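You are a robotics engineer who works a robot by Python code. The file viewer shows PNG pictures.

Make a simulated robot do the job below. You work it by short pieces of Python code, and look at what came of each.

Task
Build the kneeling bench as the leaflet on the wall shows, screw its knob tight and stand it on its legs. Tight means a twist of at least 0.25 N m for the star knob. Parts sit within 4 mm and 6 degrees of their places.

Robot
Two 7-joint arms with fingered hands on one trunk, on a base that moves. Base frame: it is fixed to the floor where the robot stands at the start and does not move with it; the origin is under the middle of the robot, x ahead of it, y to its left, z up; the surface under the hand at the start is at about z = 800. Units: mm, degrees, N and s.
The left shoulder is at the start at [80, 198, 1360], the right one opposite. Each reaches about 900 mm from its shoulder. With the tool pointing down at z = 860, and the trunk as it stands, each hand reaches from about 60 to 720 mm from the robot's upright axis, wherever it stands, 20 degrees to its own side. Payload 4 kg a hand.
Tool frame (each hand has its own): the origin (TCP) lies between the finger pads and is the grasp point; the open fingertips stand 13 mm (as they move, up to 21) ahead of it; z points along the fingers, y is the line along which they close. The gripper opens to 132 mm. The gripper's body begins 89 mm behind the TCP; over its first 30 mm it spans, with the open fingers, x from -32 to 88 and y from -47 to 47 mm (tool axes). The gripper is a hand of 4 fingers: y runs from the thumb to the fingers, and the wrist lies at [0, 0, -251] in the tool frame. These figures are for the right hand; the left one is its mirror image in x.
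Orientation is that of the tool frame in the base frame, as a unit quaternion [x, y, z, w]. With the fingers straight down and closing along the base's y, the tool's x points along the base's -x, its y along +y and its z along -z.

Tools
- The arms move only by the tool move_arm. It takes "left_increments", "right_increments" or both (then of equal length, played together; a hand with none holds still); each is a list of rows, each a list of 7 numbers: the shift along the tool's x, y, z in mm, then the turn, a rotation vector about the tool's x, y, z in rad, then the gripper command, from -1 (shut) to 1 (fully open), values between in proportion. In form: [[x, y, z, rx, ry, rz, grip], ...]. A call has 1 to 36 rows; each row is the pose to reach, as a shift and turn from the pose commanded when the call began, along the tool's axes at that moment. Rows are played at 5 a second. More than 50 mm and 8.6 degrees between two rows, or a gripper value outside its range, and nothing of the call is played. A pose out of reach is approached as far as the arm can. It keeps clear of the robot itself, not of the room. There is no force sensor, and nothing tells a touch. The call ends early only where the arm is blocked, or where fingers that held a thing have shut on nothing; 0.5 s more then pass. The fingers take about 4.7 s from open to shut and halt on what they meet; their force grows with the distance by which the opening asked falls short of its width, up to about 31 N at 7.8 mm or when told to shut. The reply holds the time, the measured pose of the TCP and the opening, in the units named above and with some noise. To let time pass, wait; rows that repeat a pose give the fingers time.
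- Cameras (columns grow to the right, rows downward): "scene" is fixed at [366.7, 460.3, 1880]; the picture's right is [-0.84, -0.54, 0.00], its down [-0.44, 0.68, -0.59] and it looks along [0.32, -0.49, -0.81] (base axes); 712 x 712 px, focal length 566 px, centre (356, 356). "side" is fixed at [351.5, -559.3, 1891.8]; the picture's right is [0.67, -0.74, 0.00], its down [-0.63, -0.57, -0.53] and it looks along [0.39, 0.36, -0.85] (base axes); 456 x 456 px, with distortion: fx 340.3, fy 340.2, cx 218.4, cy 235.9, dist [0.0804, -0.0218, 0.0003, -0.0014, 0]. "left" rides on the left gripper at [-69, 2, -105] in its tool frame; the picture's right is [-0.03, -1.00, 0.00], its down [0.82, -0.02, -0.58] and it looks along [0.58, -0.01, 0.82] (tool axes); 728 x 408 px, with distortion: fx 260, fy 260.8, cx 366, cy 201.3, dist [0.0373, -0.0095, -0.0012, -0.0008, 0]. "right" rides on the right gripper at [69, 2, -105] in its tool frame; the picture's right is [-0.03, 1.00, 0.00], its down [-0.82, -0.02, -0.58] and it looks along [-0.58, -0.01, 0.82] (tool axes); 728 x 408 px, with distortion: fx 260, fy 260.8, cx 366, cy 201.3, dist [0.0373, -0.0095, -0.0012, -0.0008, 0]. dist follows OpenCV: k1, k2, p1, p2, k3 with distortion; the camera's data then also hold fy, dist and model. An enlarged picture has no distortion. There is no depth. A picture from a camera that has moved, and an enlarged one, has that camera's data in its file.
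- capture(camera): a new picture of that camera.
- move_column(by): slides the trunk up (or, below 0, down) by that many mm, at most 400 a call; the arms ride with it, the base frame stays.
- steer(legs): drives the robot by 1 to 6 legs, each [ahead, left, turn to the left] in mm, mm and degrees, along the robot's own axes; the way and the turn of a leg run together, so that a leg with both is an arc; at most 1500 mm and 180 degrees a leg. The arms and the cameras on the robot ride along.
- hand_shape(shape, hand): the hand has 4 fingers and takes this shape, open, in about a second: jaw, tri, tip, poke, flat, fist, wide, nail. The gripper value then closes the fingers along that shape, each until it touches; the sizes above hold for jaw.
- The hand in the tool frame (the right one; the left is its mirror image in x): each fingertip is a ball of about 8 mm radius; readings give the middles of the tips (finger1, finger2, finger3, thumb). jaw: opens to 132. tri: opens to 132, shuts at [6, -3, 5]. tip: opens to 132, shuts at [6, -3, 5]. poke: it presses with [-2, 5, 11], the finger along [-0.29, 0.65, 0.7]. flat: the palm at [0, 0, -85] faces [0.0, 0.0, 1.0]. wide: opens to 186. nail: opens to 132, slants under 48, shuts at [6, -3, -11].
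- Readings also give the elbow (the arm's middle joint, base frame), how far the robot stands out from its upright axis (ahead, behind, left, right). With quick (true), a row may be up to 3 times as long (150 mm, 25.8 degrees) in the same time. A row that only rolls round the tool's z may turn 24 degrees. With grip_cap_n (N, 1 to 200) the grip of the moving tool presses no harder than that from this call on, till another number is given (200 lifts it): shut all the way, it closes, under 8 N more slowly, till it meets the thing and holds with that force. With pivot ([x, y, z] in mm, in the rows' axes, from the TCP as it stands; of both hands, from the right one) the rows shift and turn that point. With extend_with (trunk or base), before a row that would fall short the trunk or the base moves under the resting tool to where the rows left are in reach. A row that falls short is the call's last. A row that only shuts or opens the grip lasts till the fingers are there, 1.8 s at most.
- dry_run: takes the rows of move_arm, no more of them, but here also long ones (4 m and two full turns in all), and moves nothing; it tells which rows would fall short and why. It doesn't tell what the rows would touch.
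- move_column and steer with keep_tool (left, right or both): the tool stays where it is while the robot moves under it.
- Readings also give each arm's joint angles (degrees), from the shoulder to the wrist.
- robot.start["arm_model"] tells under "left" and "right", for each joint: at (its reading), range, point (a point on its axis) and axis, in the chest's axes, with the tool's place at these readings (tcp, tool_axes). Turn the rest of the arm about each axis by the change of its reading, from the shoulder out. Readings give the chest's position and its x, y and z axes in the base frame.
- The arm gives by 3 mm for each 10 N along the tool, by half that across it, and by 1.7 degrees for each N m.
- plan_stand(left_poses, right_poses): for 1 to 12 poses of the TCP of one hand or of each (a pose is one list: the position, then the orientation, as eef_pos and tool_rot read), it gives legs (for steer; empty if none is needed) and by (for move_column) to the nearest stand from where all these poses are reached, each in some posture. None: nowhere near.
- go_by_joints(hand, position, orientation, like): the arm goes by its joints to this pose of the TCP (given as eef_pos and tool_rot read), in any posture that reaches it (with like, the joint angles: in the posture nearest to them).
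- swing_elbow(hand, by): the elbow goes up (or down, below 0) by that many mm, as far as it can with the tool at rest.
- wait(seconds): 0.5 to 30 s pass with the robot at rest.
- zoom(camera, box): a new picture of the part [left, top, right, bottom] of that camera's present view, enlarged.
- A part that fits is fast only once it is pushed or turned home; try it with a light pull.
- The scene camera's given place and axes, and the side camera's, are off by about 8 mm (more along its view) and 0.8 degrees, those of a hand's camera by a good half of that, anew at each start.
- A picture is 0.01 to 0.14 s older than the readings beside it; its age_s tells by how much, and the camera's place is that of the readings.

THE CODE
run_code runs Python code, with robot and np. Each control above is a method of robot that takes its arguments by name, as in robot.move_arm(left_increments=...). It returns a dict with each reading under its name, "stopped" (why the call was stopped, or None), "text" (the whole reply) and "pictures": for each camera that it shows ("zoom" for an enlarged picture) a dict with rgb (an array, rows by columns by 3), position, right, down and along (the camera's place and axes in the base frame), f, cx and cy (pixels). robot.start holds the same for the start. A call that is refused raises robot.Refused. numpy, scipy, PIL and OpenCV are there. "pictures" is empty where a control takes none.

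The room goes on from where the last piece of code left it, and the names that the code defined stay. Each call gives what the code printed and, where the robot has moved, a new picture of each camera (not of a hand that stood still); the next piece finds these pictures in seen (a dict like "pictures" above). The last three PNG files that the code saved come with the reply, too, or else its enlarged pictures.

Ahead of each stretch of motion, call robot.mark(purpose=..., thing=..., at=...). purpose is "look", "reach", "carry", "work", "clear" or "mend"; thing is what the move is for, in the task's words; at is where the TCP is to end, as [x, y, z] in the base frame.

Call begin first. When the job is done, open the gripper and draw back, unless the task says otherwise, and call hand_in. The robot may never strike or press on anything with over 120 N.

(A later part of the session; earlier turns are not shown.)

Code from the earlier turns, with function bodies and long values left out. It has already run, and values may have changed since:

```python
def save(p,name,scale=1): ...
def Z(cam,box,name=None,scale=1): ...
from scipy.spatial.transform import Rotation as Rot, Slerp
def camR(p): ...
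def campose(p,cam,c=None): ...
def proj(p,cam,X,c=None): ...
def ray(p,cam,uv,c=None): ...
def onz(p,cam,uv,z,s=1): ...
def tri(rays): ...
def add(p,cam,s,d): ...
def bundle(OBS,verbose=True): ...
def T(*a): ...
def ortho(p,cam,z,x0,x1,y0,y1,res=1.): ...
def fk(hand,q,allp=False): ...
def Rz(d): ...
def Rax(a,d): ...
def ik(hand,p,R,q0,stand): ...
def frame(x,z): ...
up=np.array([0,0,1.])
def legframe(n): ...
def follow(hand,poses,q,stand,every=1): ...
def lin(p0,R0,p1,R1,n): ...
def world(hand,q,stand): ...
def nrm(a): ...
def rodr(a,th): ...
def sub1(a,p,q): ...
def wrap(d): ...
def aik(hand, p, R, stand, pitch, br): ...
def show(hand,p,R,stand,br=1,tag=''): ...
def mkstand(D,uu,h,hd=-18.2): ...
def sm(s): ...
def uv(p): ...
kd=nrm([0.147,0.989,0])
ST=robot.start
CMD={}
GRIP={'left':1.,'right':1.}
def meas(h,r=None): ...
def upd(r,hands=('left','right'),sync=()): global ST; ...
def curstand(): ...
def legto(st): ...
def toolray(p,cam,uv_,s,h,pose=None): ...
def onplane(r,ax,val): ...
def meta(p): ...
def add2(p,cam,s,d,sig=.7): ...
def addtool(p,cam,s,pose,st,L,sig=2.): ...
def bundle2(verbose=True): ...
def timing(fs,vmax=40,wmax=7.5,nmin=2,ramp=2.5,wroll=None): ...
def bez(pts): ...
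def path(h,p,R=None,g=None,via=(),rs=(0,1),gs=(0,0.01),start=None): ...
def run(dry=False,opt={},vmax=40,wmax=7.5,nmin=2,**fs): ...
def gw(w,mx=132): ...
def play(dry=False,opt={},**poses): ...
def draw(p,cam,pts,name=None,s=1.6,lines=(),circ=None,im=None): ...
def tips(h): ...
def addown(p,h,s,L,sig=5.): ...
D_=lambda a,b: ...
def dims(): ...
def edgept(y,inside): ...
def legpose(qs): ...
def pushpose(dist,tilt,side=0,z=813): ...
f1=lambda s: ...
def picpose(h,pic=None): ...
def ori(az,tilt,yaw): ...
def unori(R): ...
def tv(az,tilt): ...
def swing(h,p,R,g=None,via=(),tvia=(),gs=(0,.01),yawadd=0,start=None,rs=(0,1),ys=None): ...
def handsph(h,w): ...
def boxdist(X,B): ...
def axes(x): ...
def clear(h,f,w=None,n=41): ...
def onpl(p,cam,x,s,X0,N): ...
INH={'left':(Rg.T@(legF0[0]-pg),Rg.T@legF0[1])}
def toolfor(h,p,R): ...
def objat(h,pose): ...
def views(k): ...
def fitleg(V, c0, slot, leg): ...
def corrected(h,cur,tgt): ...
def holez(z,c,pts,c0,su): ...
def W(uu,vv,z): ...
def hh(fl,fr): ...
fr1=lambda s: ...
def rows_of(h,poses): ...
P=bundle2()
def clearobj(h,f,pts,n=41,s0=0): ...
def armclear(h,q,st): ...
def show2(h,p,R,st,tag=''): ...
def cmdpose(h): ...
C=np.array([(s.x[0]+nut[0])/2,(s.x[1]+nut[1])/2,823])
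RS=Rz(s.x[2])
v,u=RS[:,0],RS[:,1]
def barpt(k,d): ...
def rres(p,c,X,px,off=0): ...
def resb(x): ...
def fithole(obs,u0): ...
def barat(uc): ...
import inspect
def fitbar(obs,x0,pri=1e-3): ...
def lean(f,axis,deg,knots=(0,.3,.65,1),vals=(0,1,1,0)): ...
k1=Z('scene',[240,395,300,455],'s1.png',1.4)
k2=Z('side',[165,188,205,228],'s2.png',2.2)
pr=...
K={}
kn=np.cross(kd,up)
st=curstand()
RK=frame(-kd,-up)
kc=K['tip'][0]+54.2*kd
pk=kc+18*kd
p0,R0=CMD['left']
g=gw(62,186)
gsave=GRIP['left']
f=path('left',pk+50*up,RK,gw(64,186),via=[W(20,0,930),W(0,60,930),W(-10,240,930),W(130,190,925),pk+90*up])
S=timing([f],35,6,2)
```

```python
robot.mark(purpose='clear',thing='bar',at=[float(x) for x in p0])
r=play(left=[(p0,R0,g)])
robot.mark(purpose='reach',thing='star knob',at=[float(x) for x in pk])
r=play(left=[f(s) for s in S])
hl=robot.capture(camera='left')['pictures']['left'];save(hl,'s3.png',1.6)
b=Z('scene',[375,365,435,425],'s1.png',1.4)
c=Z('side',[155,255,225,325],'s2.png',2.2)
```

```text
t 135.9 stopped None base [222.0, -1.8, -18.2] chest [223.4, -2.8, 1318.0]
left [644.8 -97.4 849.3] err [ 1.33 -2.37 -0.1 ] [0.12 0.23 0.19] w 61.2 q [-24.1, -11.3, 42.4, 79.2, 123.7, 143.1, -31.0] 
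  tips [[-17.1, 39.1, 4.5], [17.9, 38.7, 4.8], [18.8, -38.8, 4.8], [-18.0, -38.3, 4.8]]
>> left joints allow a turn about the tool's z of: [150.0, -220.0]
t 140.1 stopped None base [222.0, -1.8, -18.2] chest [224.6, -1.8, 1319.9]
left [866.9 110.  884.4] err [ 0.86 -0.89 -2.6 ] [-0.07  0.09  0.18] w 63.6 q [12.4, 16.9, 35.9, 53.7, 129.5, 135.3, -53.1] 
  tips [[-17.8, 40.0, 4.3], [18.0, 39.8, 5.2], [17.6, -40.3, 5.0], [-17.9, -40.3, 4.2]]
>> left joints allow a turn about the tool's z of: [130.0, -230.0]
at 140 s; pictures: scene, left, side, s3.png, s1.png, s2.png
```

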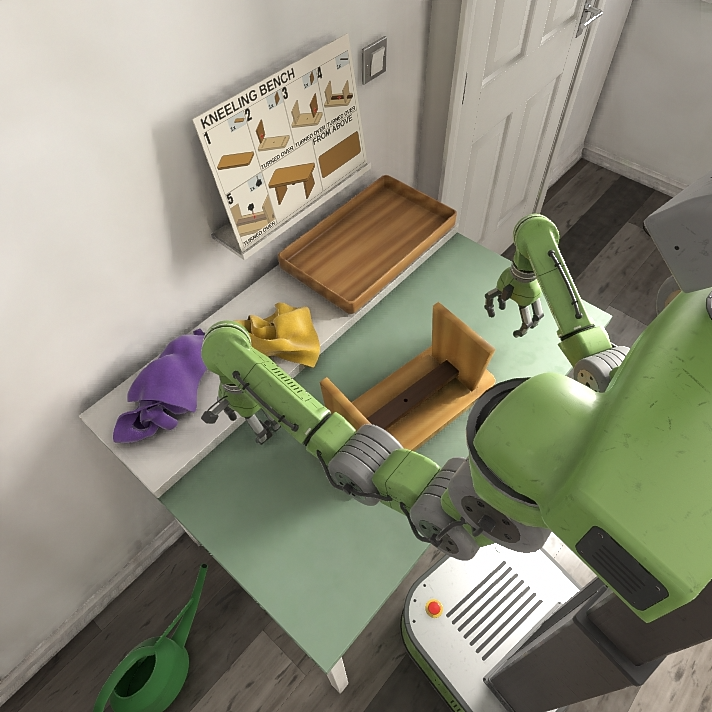

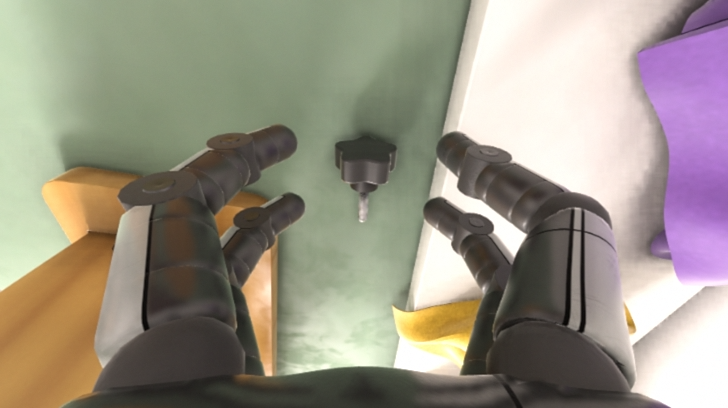

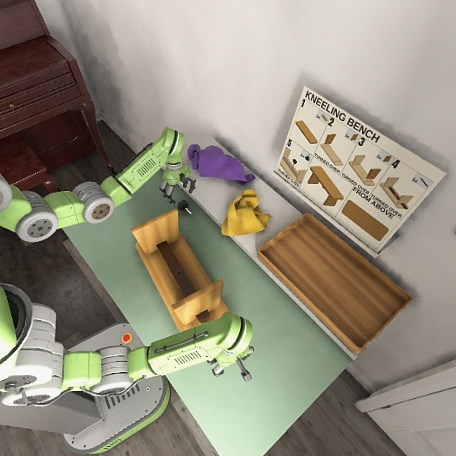

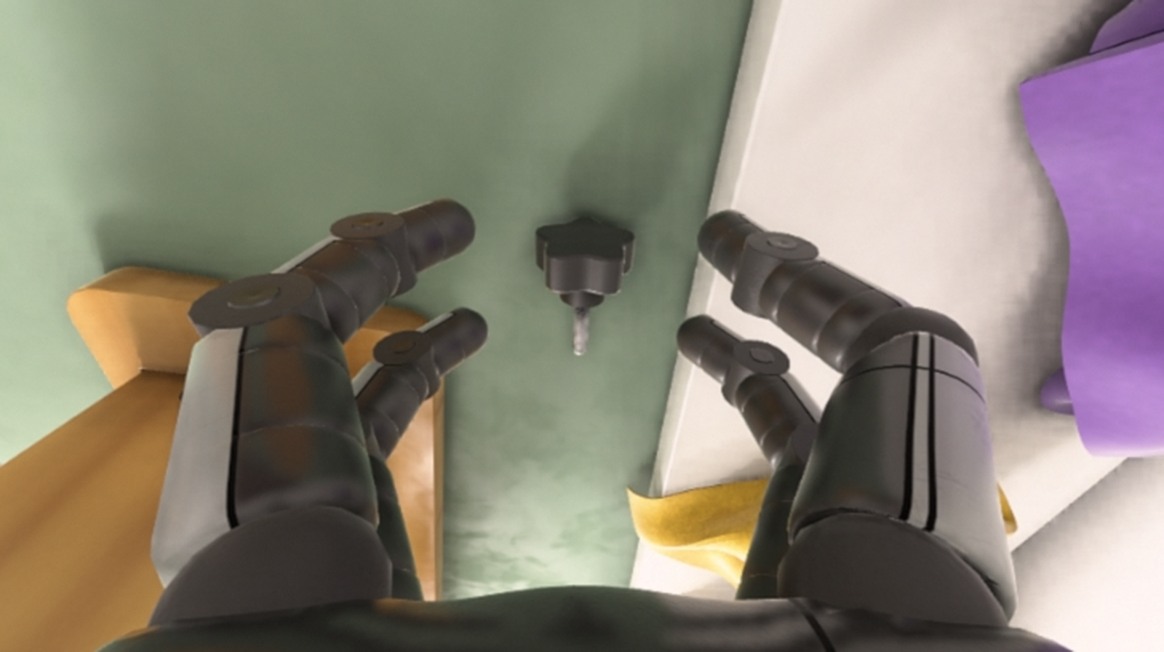

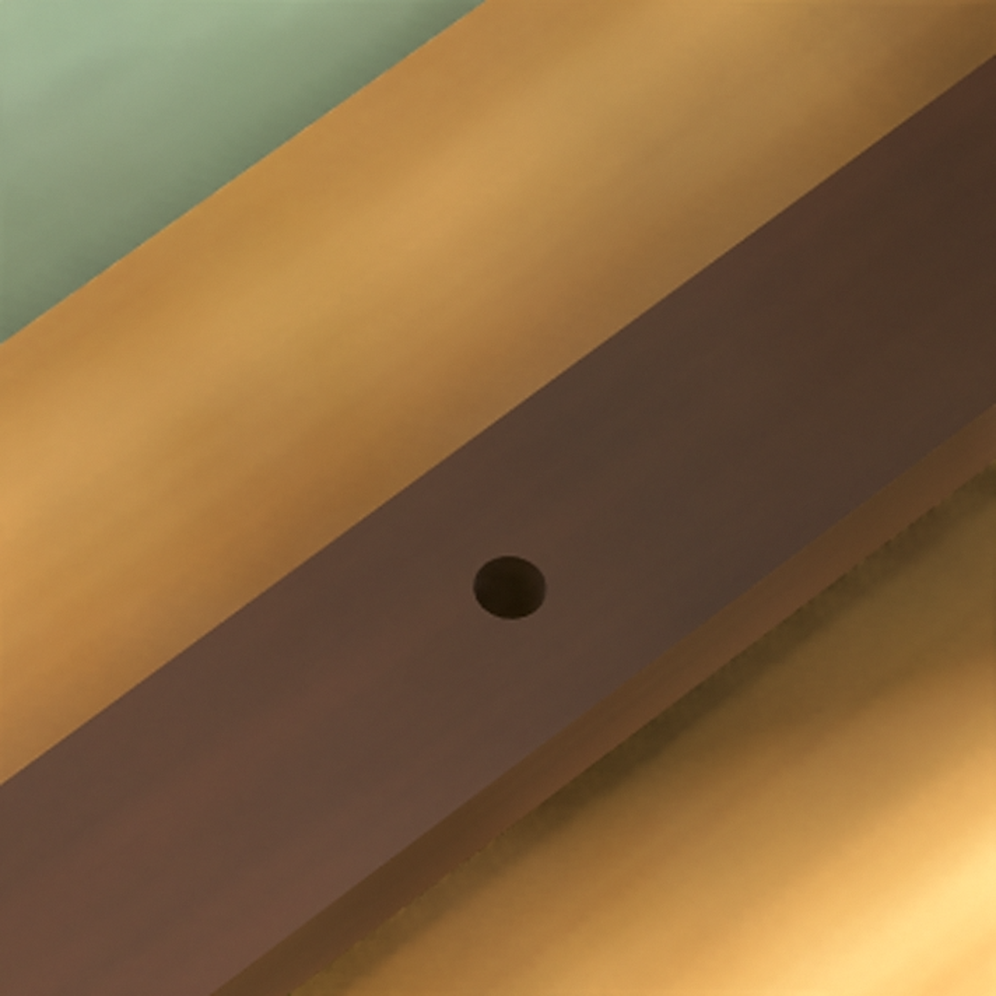

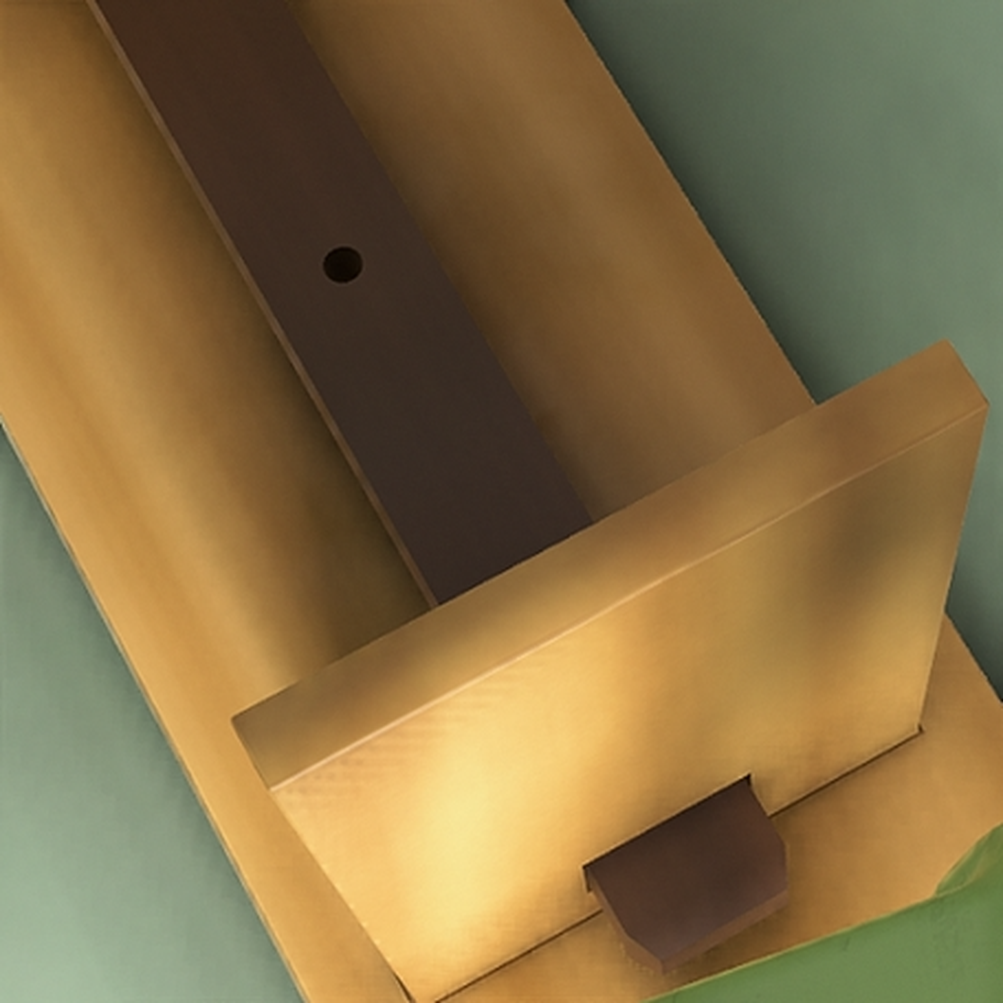

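```python
HB=T((b,'scene',1.4,(509.5,587.5)),(c,'side',2.2,(342.5,264.5)));print(HB,RS.T@(HB[0]-C));HB=HB[0]
hz=Z('left',[276,120,456,240],'s3.png',1.6)
pp=picpose('left');print(pp[0]-CMD['left'][0])
```

```text
(array([ 636.17, -119.91,  852.27]), [0.15874274234309904, 0.1587427423429518]) [-0.49  0.27 29.27]
[ 1.44  0.05 -1.58]
at 140 s; pictures: s3.png
```

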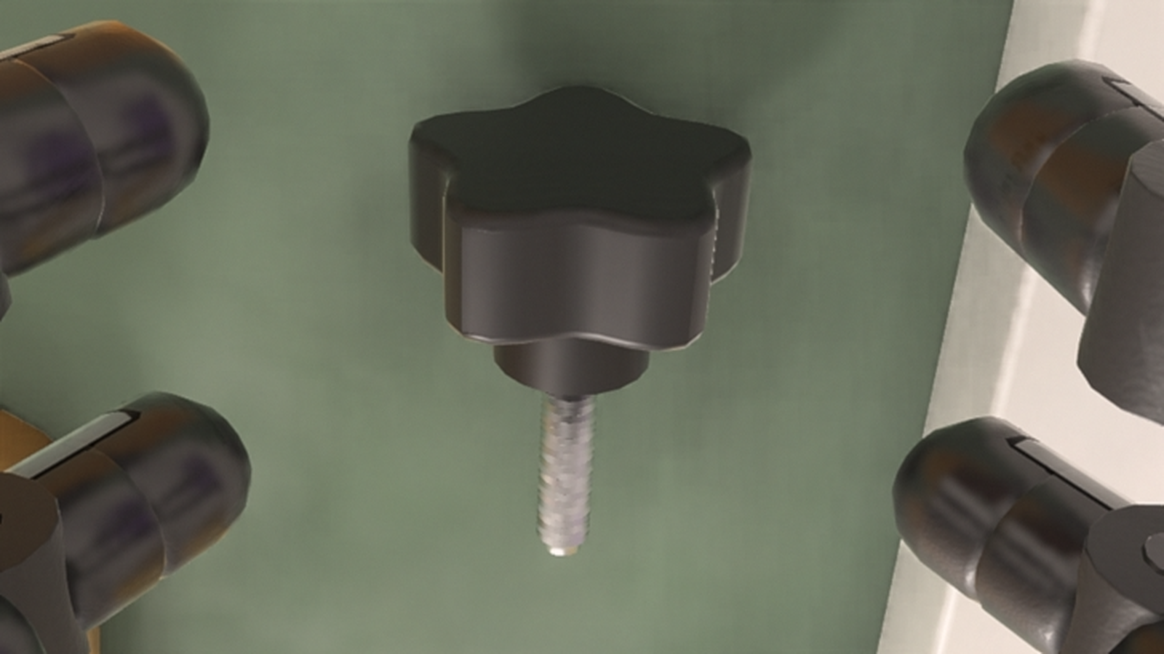

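```python
M=np.array([kd,kn,up])
for px,zz in [((470,222),19),((698,228),19),((470,338),19),((685,346),19),((412,137),-7.3),((750,149),-7.3),((580,87),-23.3),((563,554),3)]:
    print(px,M@(onz(hz,'left',px,824+zz,1.6)-kc))
p,R=pp
for t in ST['left_fingertips']: print(t,proj(hz,'left',p+R@np.array(t))*1.6)
```

```text
(470, 222) [  9.61 -10.13  18.91]
(698, 228) [ 9.85 16.29 18.91]
(470, 338) [ -6.04 -10.29  18.91]
(685, 346) [-6.17 16.01 18.91]
(412, 137) [  8.46 -19.59  -7.39]
(750, 149) [ 8.45 24.86 -7.39]
(580, 87) [  9.87   2.3  -23.39]
(563, 554) [-53.09   2.09   2.91]
[-17.8, 40.0, 4.3] [[ 90.51 130.83]]
[18.0, 39.8, 5.2] [[156.09 471.64]]
[17.6, -40.3, 5.0] [[971.32 492.32]]
[-17.9, -40.3, 4.2] [[1053.89  160.63]]
at 140 s; pictures: none, as the robot has not moved
```

```python
pg=pk+0.7*kd+0.3*kn;pg[2]=837.5
f=path('left',pg,RK,gw(56,186),gs=(0,1));S=timing([f],14,5,2)
r=play(left=[f(s) for s in S]+[(pg,RK,gw(22,186))])
hl=robot.capture(camera='left')['pictures']['left'];save(hl,'s3.png',1.6)
k1=Z('scene',[230,385,300,455],'s1.png',1.4);k2=Z('side',[160,180,205,225],'s2.png',2.2)
```

```text
t 147.3 stopped None base [222.0, -1.8, -18.2] chest [224.6, -1.7, 1318.7]
left [867.9 109.4 836.8] err [ 1.46 -2.14 -0.7 ] [-0.16  0.01  0.18] w 35.3 q [12.5, 19.2, 27.7, 53.2, 136.7, 124.4, -46.0] 
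  tips [[-18.6, 17.5, 2.1], [18.2, 24.4, 4.7], [17.6, -23.9, 4.1], [-19.6, -21.2, 2.1]]
>> left joints allow a turn about the tool's z of: [130.0, -220.0]
at 150 s; pictures: scene, left, side, s3.png, s1.png, s2.png
```

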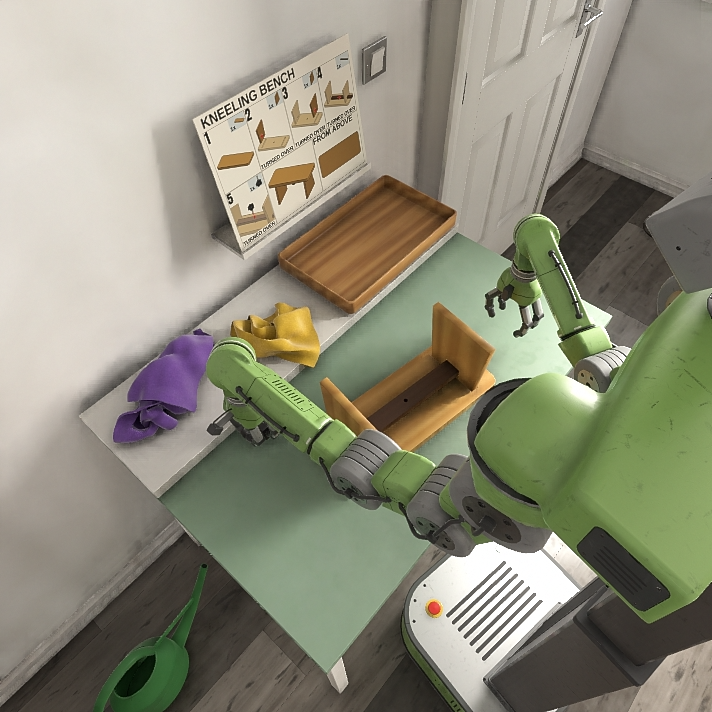

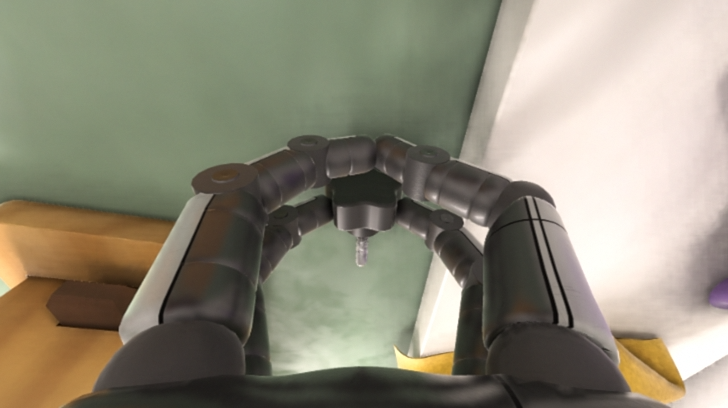

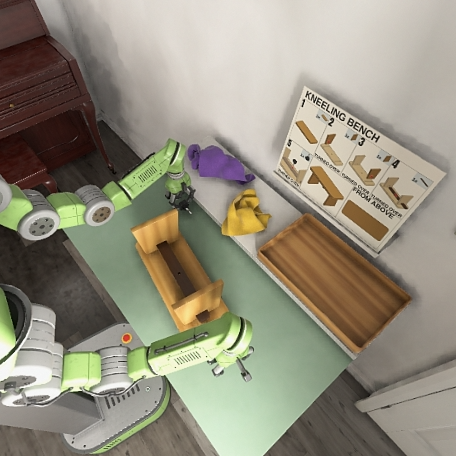

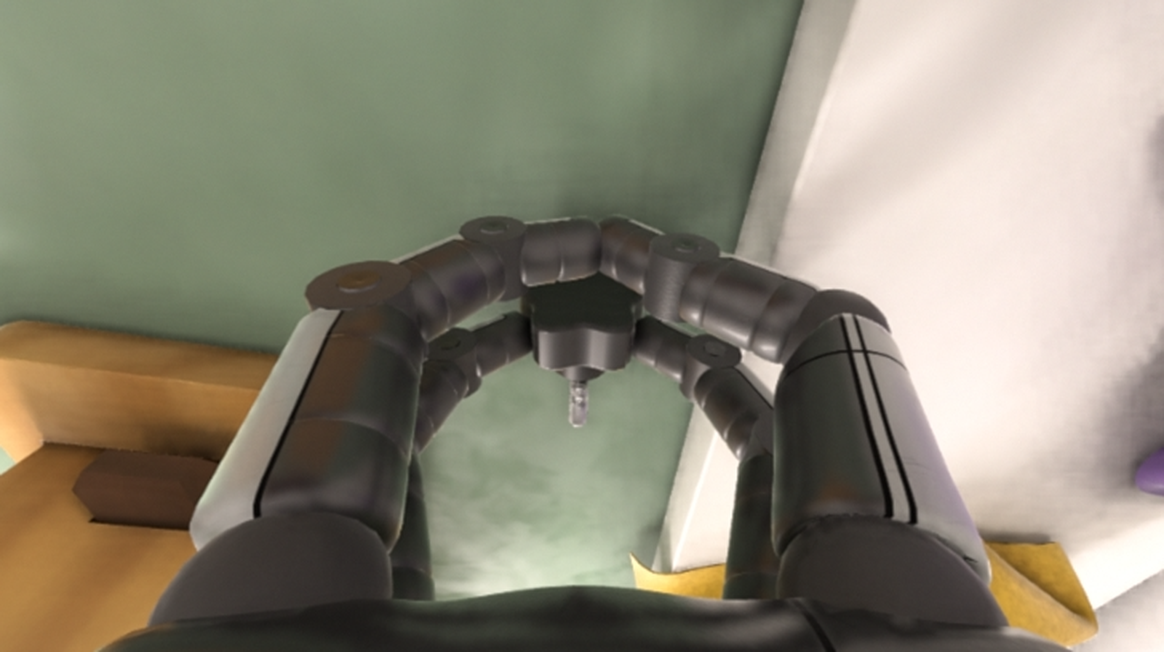

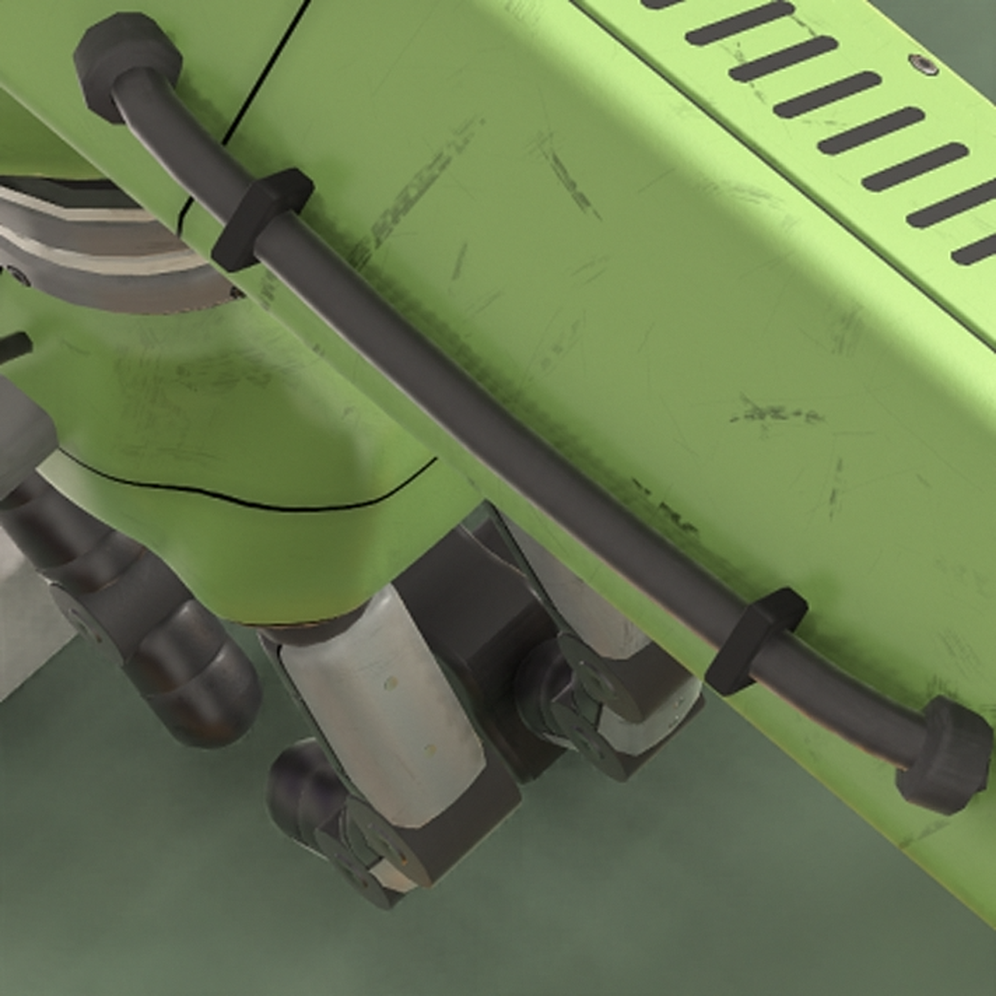

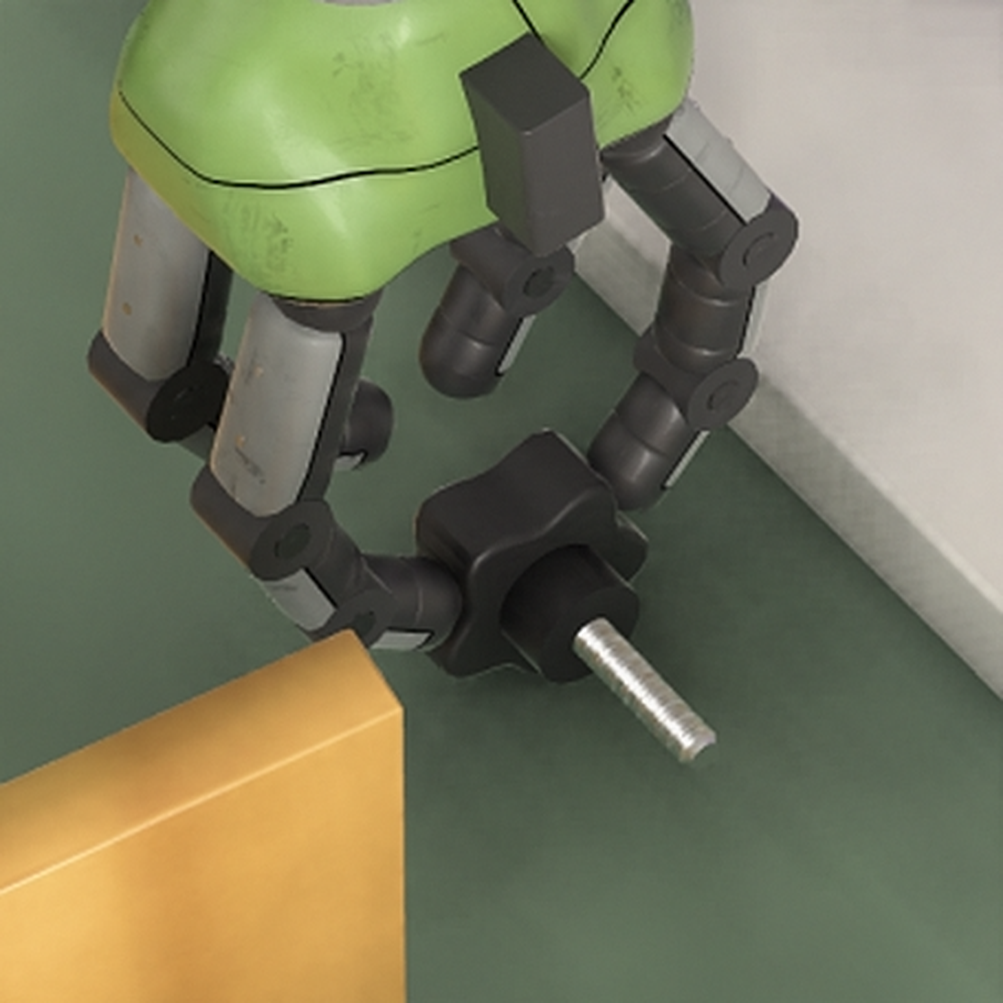

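```python
hz=Z('left',[276,130,456,290],'s3.png',1.6);k2=Z('side',[160,180,205,225],'s2.png',2.2)
yaw=10;d=Rz(yaw)@v;ax=np.cross(up,d)
RP=frame(-up,d)
tipT=np.array([72.5,0,13.]);pP=HB+12*up-RP@tipT
print(pP,uv(pP))
p0,R0=CMD['left']
B=bez([p0,p0+120*up,W(150,215,940),W(-20,230,945),W(0,60,975),pP+25*up,pP])
Rv=frame(-d,-up);dyaw=np.degrees(Rot.from_matrix(Rv@R0.T).as_rotvec()[2]);print(dyaw)
def fk_(s):
    a=np.clip((s-0.1)/0.55,0,1);t=np.clip((s-0.45)/0.5,0,1)
    return B(s),Rax(ax,-90*t)@Rz(dyaw*a)@R0,-1.0
clear('left',fk_,w=36,n=81)
for s in np.linspace(0,1,11): show2('left',fk_(s)[0],fk_(s)[1],st,str(uv(fk_(s)[0]))+str(round(fk_(s)[0][2])))
run(dry=True,vmax=30,wmax=7,left=fk_)
```

```text
[ 623.28 -118.19  936.77] [ -2. -13.]
-89.12556858423697
{'table': (24.0, 0.0, [-18.0, -26.0, 5.0]), 'shelf': (25.4, 0.0, [18.0, -26.0, 5.0]), 'legL': (36.4, 0.36, [18.0, 44.0, -50.0])}
[290. 149.]838 (-14, 6) [ 13.  23.  18.  61. 134. 128. -48.] 30 lowest elbow ({'legL': 45, 'legR': 319, 'table': 180}, 1050)
[272. 157.]892 (-22, 0) [ 11.  15.  45.  44. 132. 131. -48.] 32 lowest elbow ({'legL': 51, 'legR': 314, 'table': 201}, 1062)
[226. 170.]921 (-26, -4) [  5.  16.  55.  34. 132. 131. -59.] 32 lowest elbow ({'legL': 45, 'legR': 296, 'table': 210}, 1071)
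[167. 178.]936 (-26, -6) [ -1.  18.  53.  35. 130. 135. -72.] 29 lowest elbow ({'legL': 49, 'legR': 275, 'table': 226}, 1086)
[109. 173.]945 (-28, -6) [ -8.  18.  56.  32. 130. 135. -81.] 29 lowest elbow ({'legL': 46, 'legR': 249, 'table': 225}, 1085)
[ 60. 151.]952 (-34, -8) [-15.   5.  63.  45. 129. 131. -89.] 32 lowest elbow ({'legL': 36, 'legR': 213, 'table': 199}, 1059)
[ 27. 115.]956 (-40, -16) [-26.  -8.  49.  81. 121. 123. -94.] 41 lowest elbow ({'legL': 57, 'legR': 176, 'table': 151}, 1012)
[ 8. 71.]959 (-36, -12) [-40. -19.  40.  99. 113. 106. -82.] 47 lowest elbow ({'legL': 109, 'legR': 146, 'table': 136}, 986)
[-0. 28.]957 (-24, 2) [-54. -25.  28. 107.  96.  94. -58.] 40 lowest elbow ({'legL': 151, 'legR': 126, 'table': 138}, 980)
[-2. -2.]950 (-6, 18) [-65. -24.  15. 104.  73.  92. -36.] 41 lowest elbow ({'legL': 179, 'legR': 143, 'table': 139}, 993)
[ -2. -13.]937 (2, 28) [-69. -25.  17.  93.  61.  95. -24.] 38 lowest elbow ({'legL': 186, 'legR': 155, 'table': 96}, 984)
rows [28] ['every row is in reach']
at 152 s; pictures: scene, side, s3.png, s2.png
```

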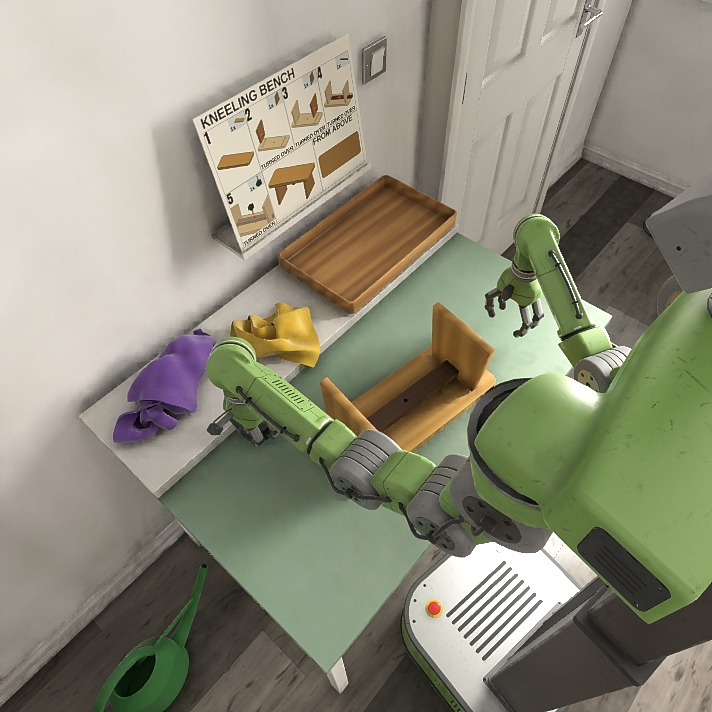

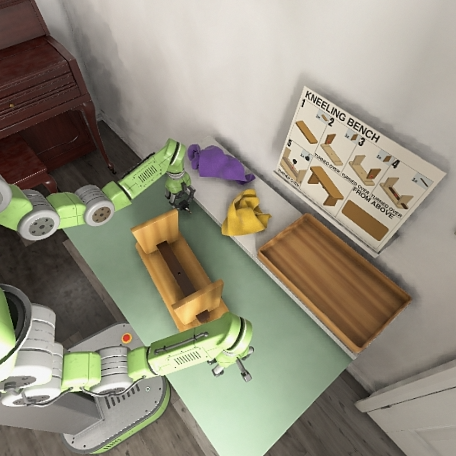

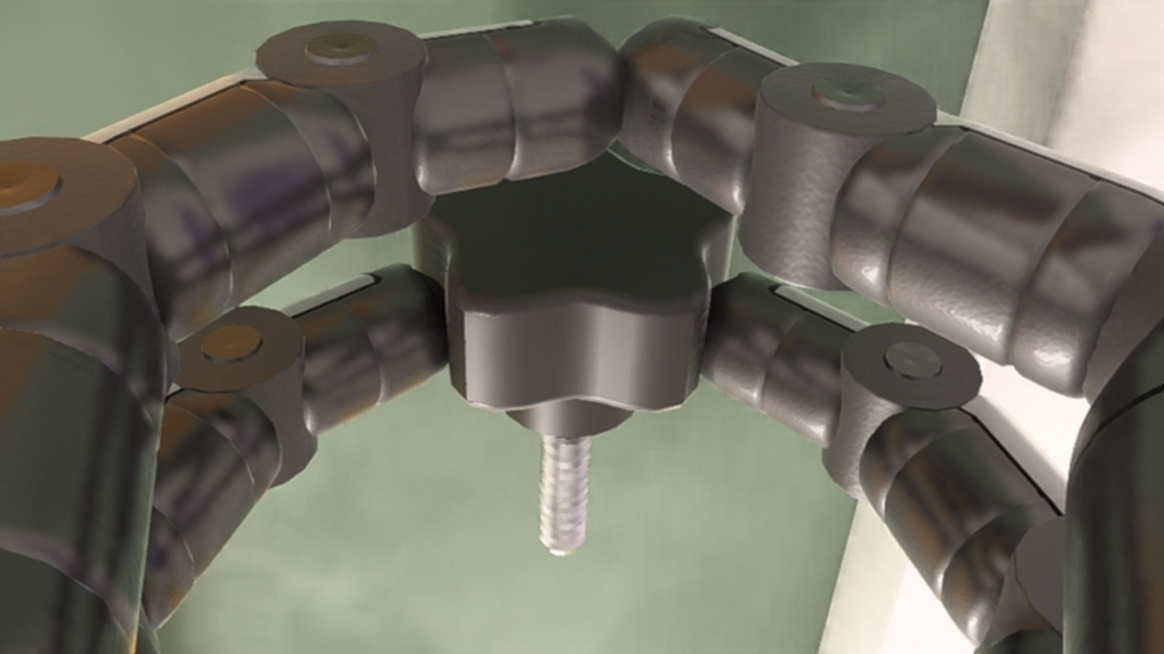

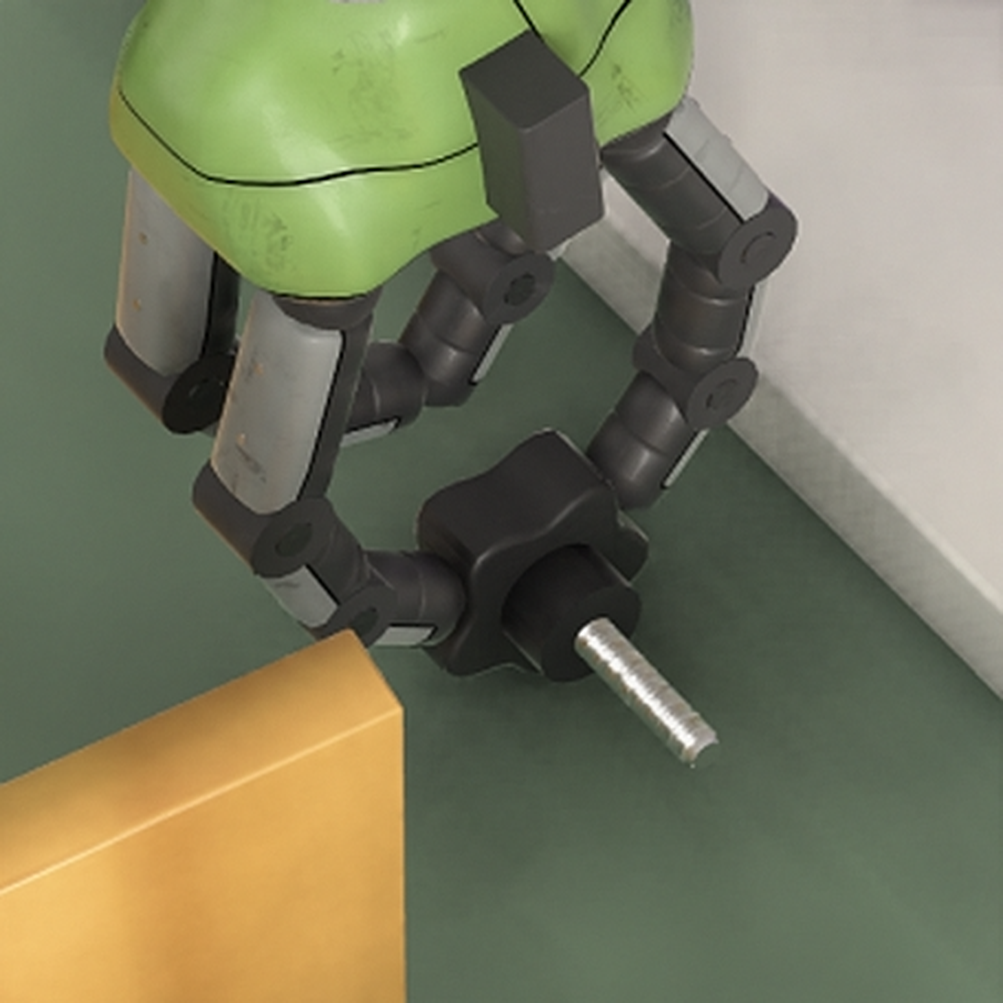

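```python
INH['left']=(np.zeros(3),np.eye(3))
o=clearobj('left',fk_,np.array([[72.5,0,13],[50,0,13],[18,0,37],[18,23,20],[18,-23,20.]]),n=81,s0=0.08)
assert o['legL'][0]>20
robot.mark(purpose='carry',thing='star knob',at=[float(x) for x in pP-41*up])
r=run(vmax=30,wmax=7,left=fk_)
def kviews():
    global ks,kdv,kh
    ks=Z('scene',[372,350,442,420],'s1.png',1.4);kdv=Z('side',[152,245,202,295],'s2.png',2.2);kh=Z('left',[276,160,456,300],'s3.png',1.6)
kviews()
```

```text
load {'table': (45.9, 0.08), 'shelf': (50.9, 0.08), 'seat': (41.3, 1.0), 'legL': (67.5, 0.36), 'legR': (118.8, 0.86), 'tray': (164.9, 0.51)}
t 158.4 stopped None base [222.1, -1.8, -18.2] chest [223.3, -1.8, 1318.9]
left [ 625.1 -122.1  936.1] err [ 1.82 -3.91 -0.67] [ 0.17  0.07 -0.04] w 27.7 q [-68.1, -28.9, 27.2, 86.1, 60.6, 94.1, -22.7] 
  tips [[-17.9, 3.3, -3.3], [18.3, 21.7, 4.2], [18.7, -21.2, 4.4], [-18.4, -9.6, -0.5]]
>> left joints allow a turn about the tool's z of: [160.0, -190.0]
at 160 s; pictures: scene, left, side, s1.png, s2.png, s3.png
```

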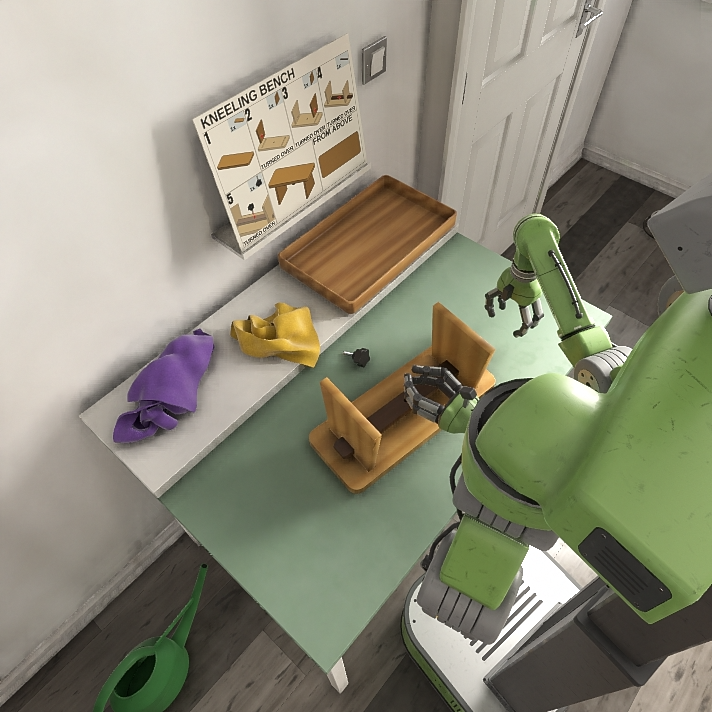

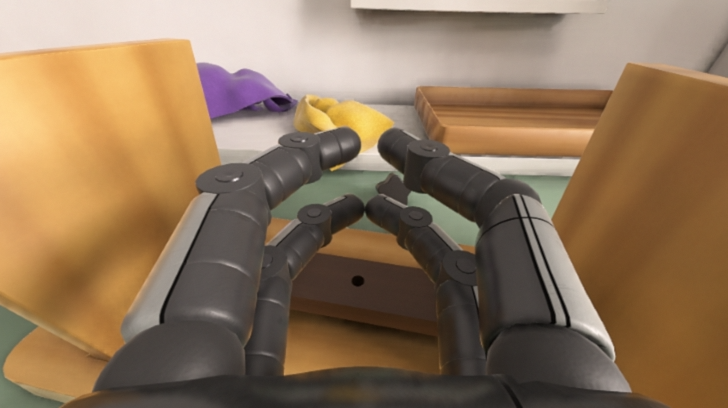

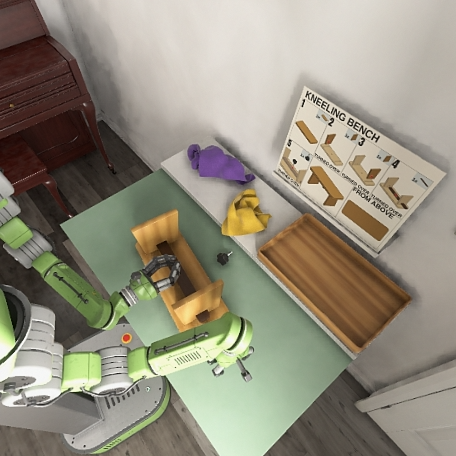

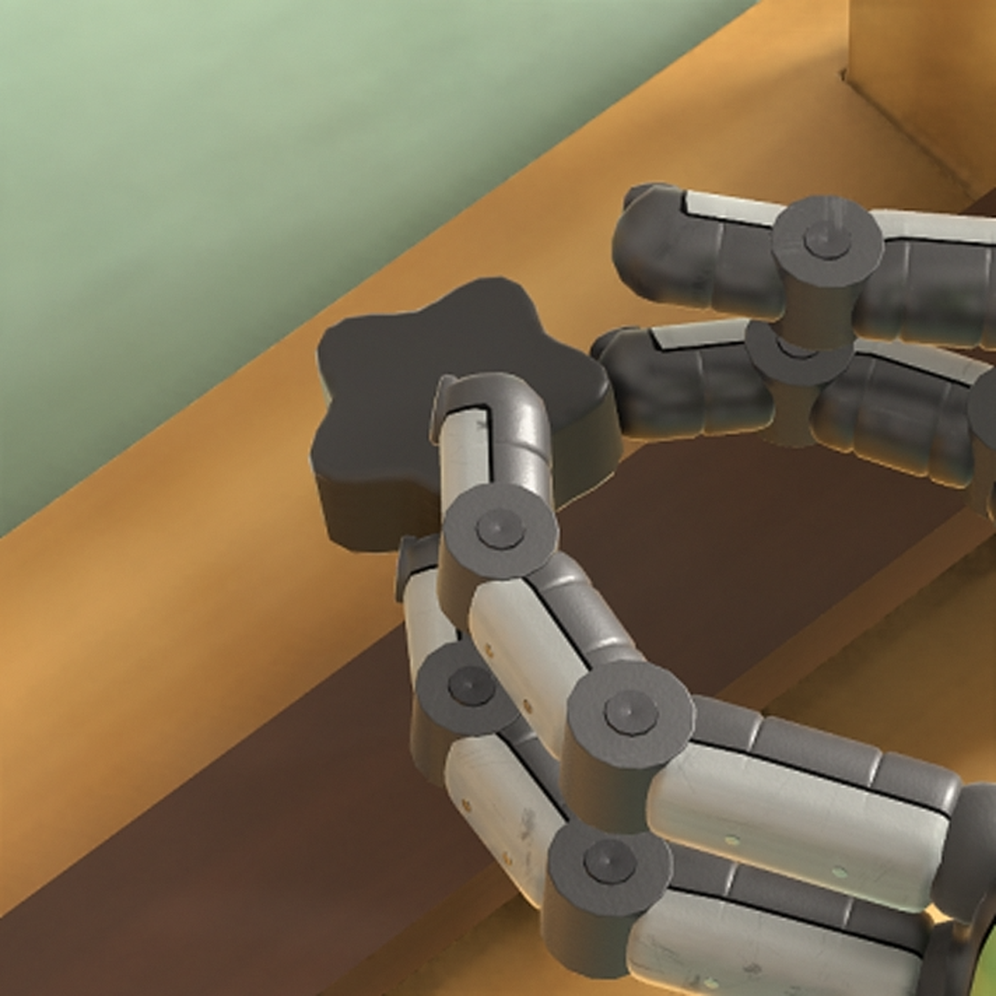

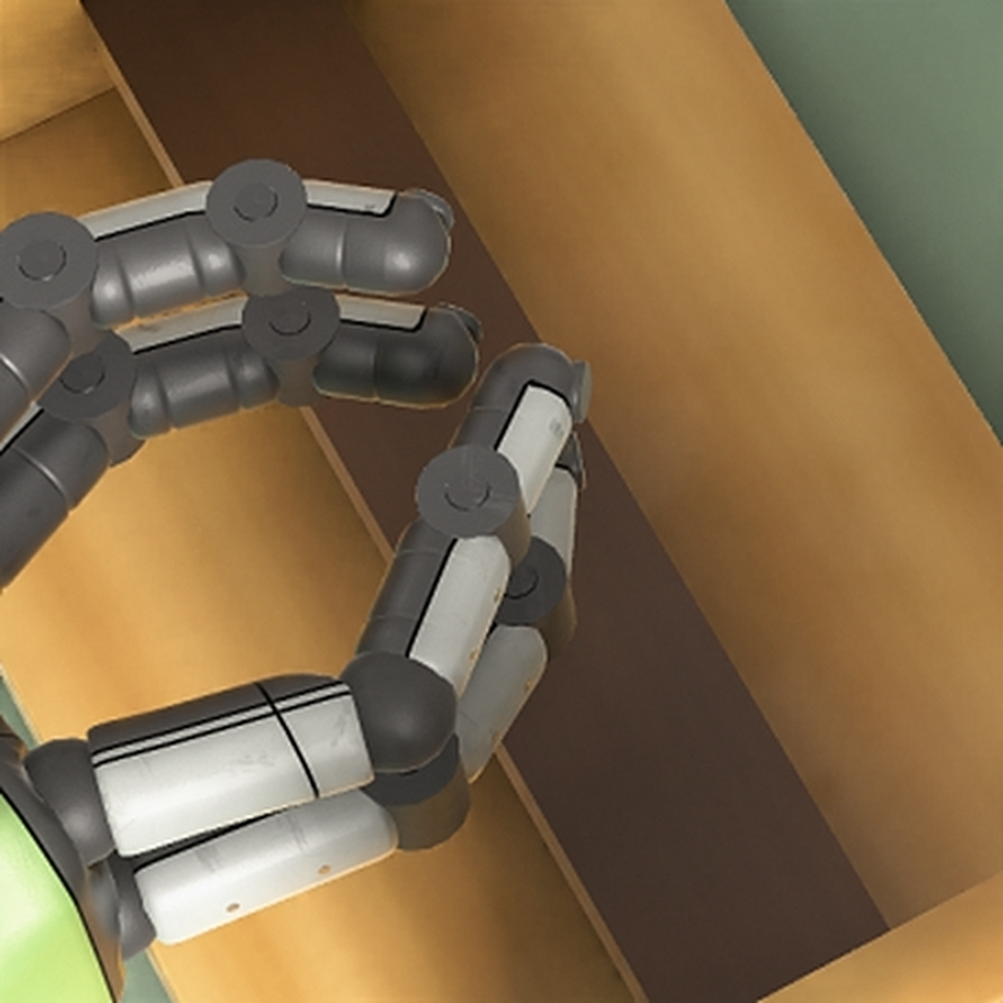

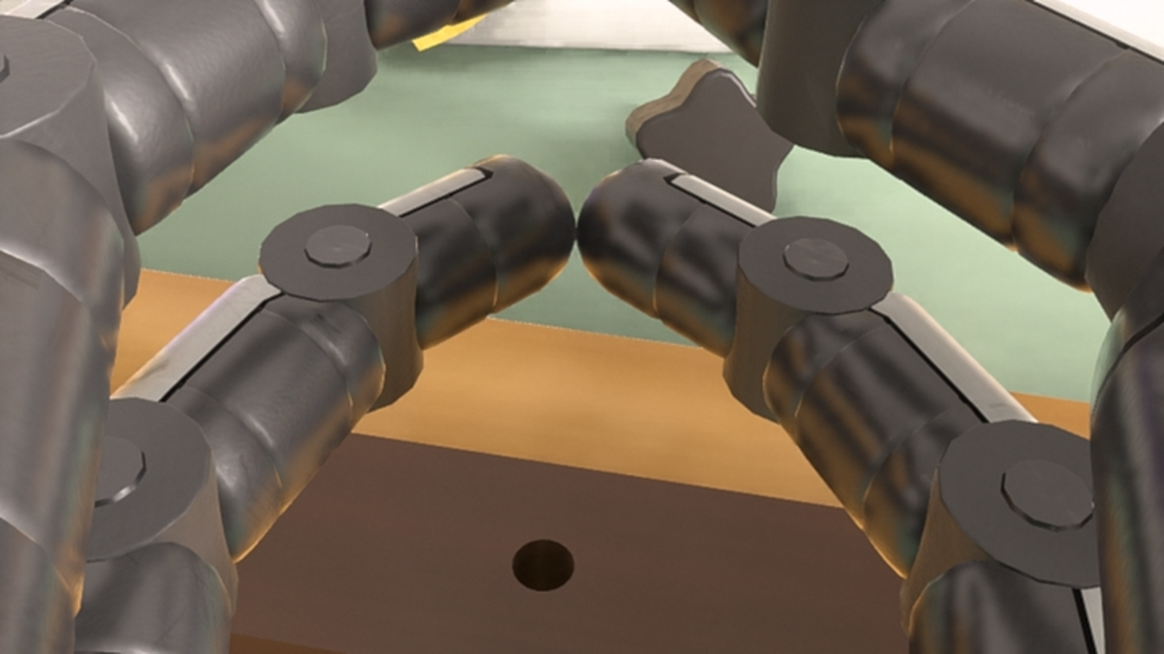

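```python
k1=Z('scene',[332,331,382,381],'s1.png',1.4);k2=Z('side',[206,238,244,276],'s2.png',2.2)
hz=Z('left',[346,160,436,220],'s3.png',1.6)
```

```text
at 160 s; pictures: s1.png, s2.png, s3.png
```

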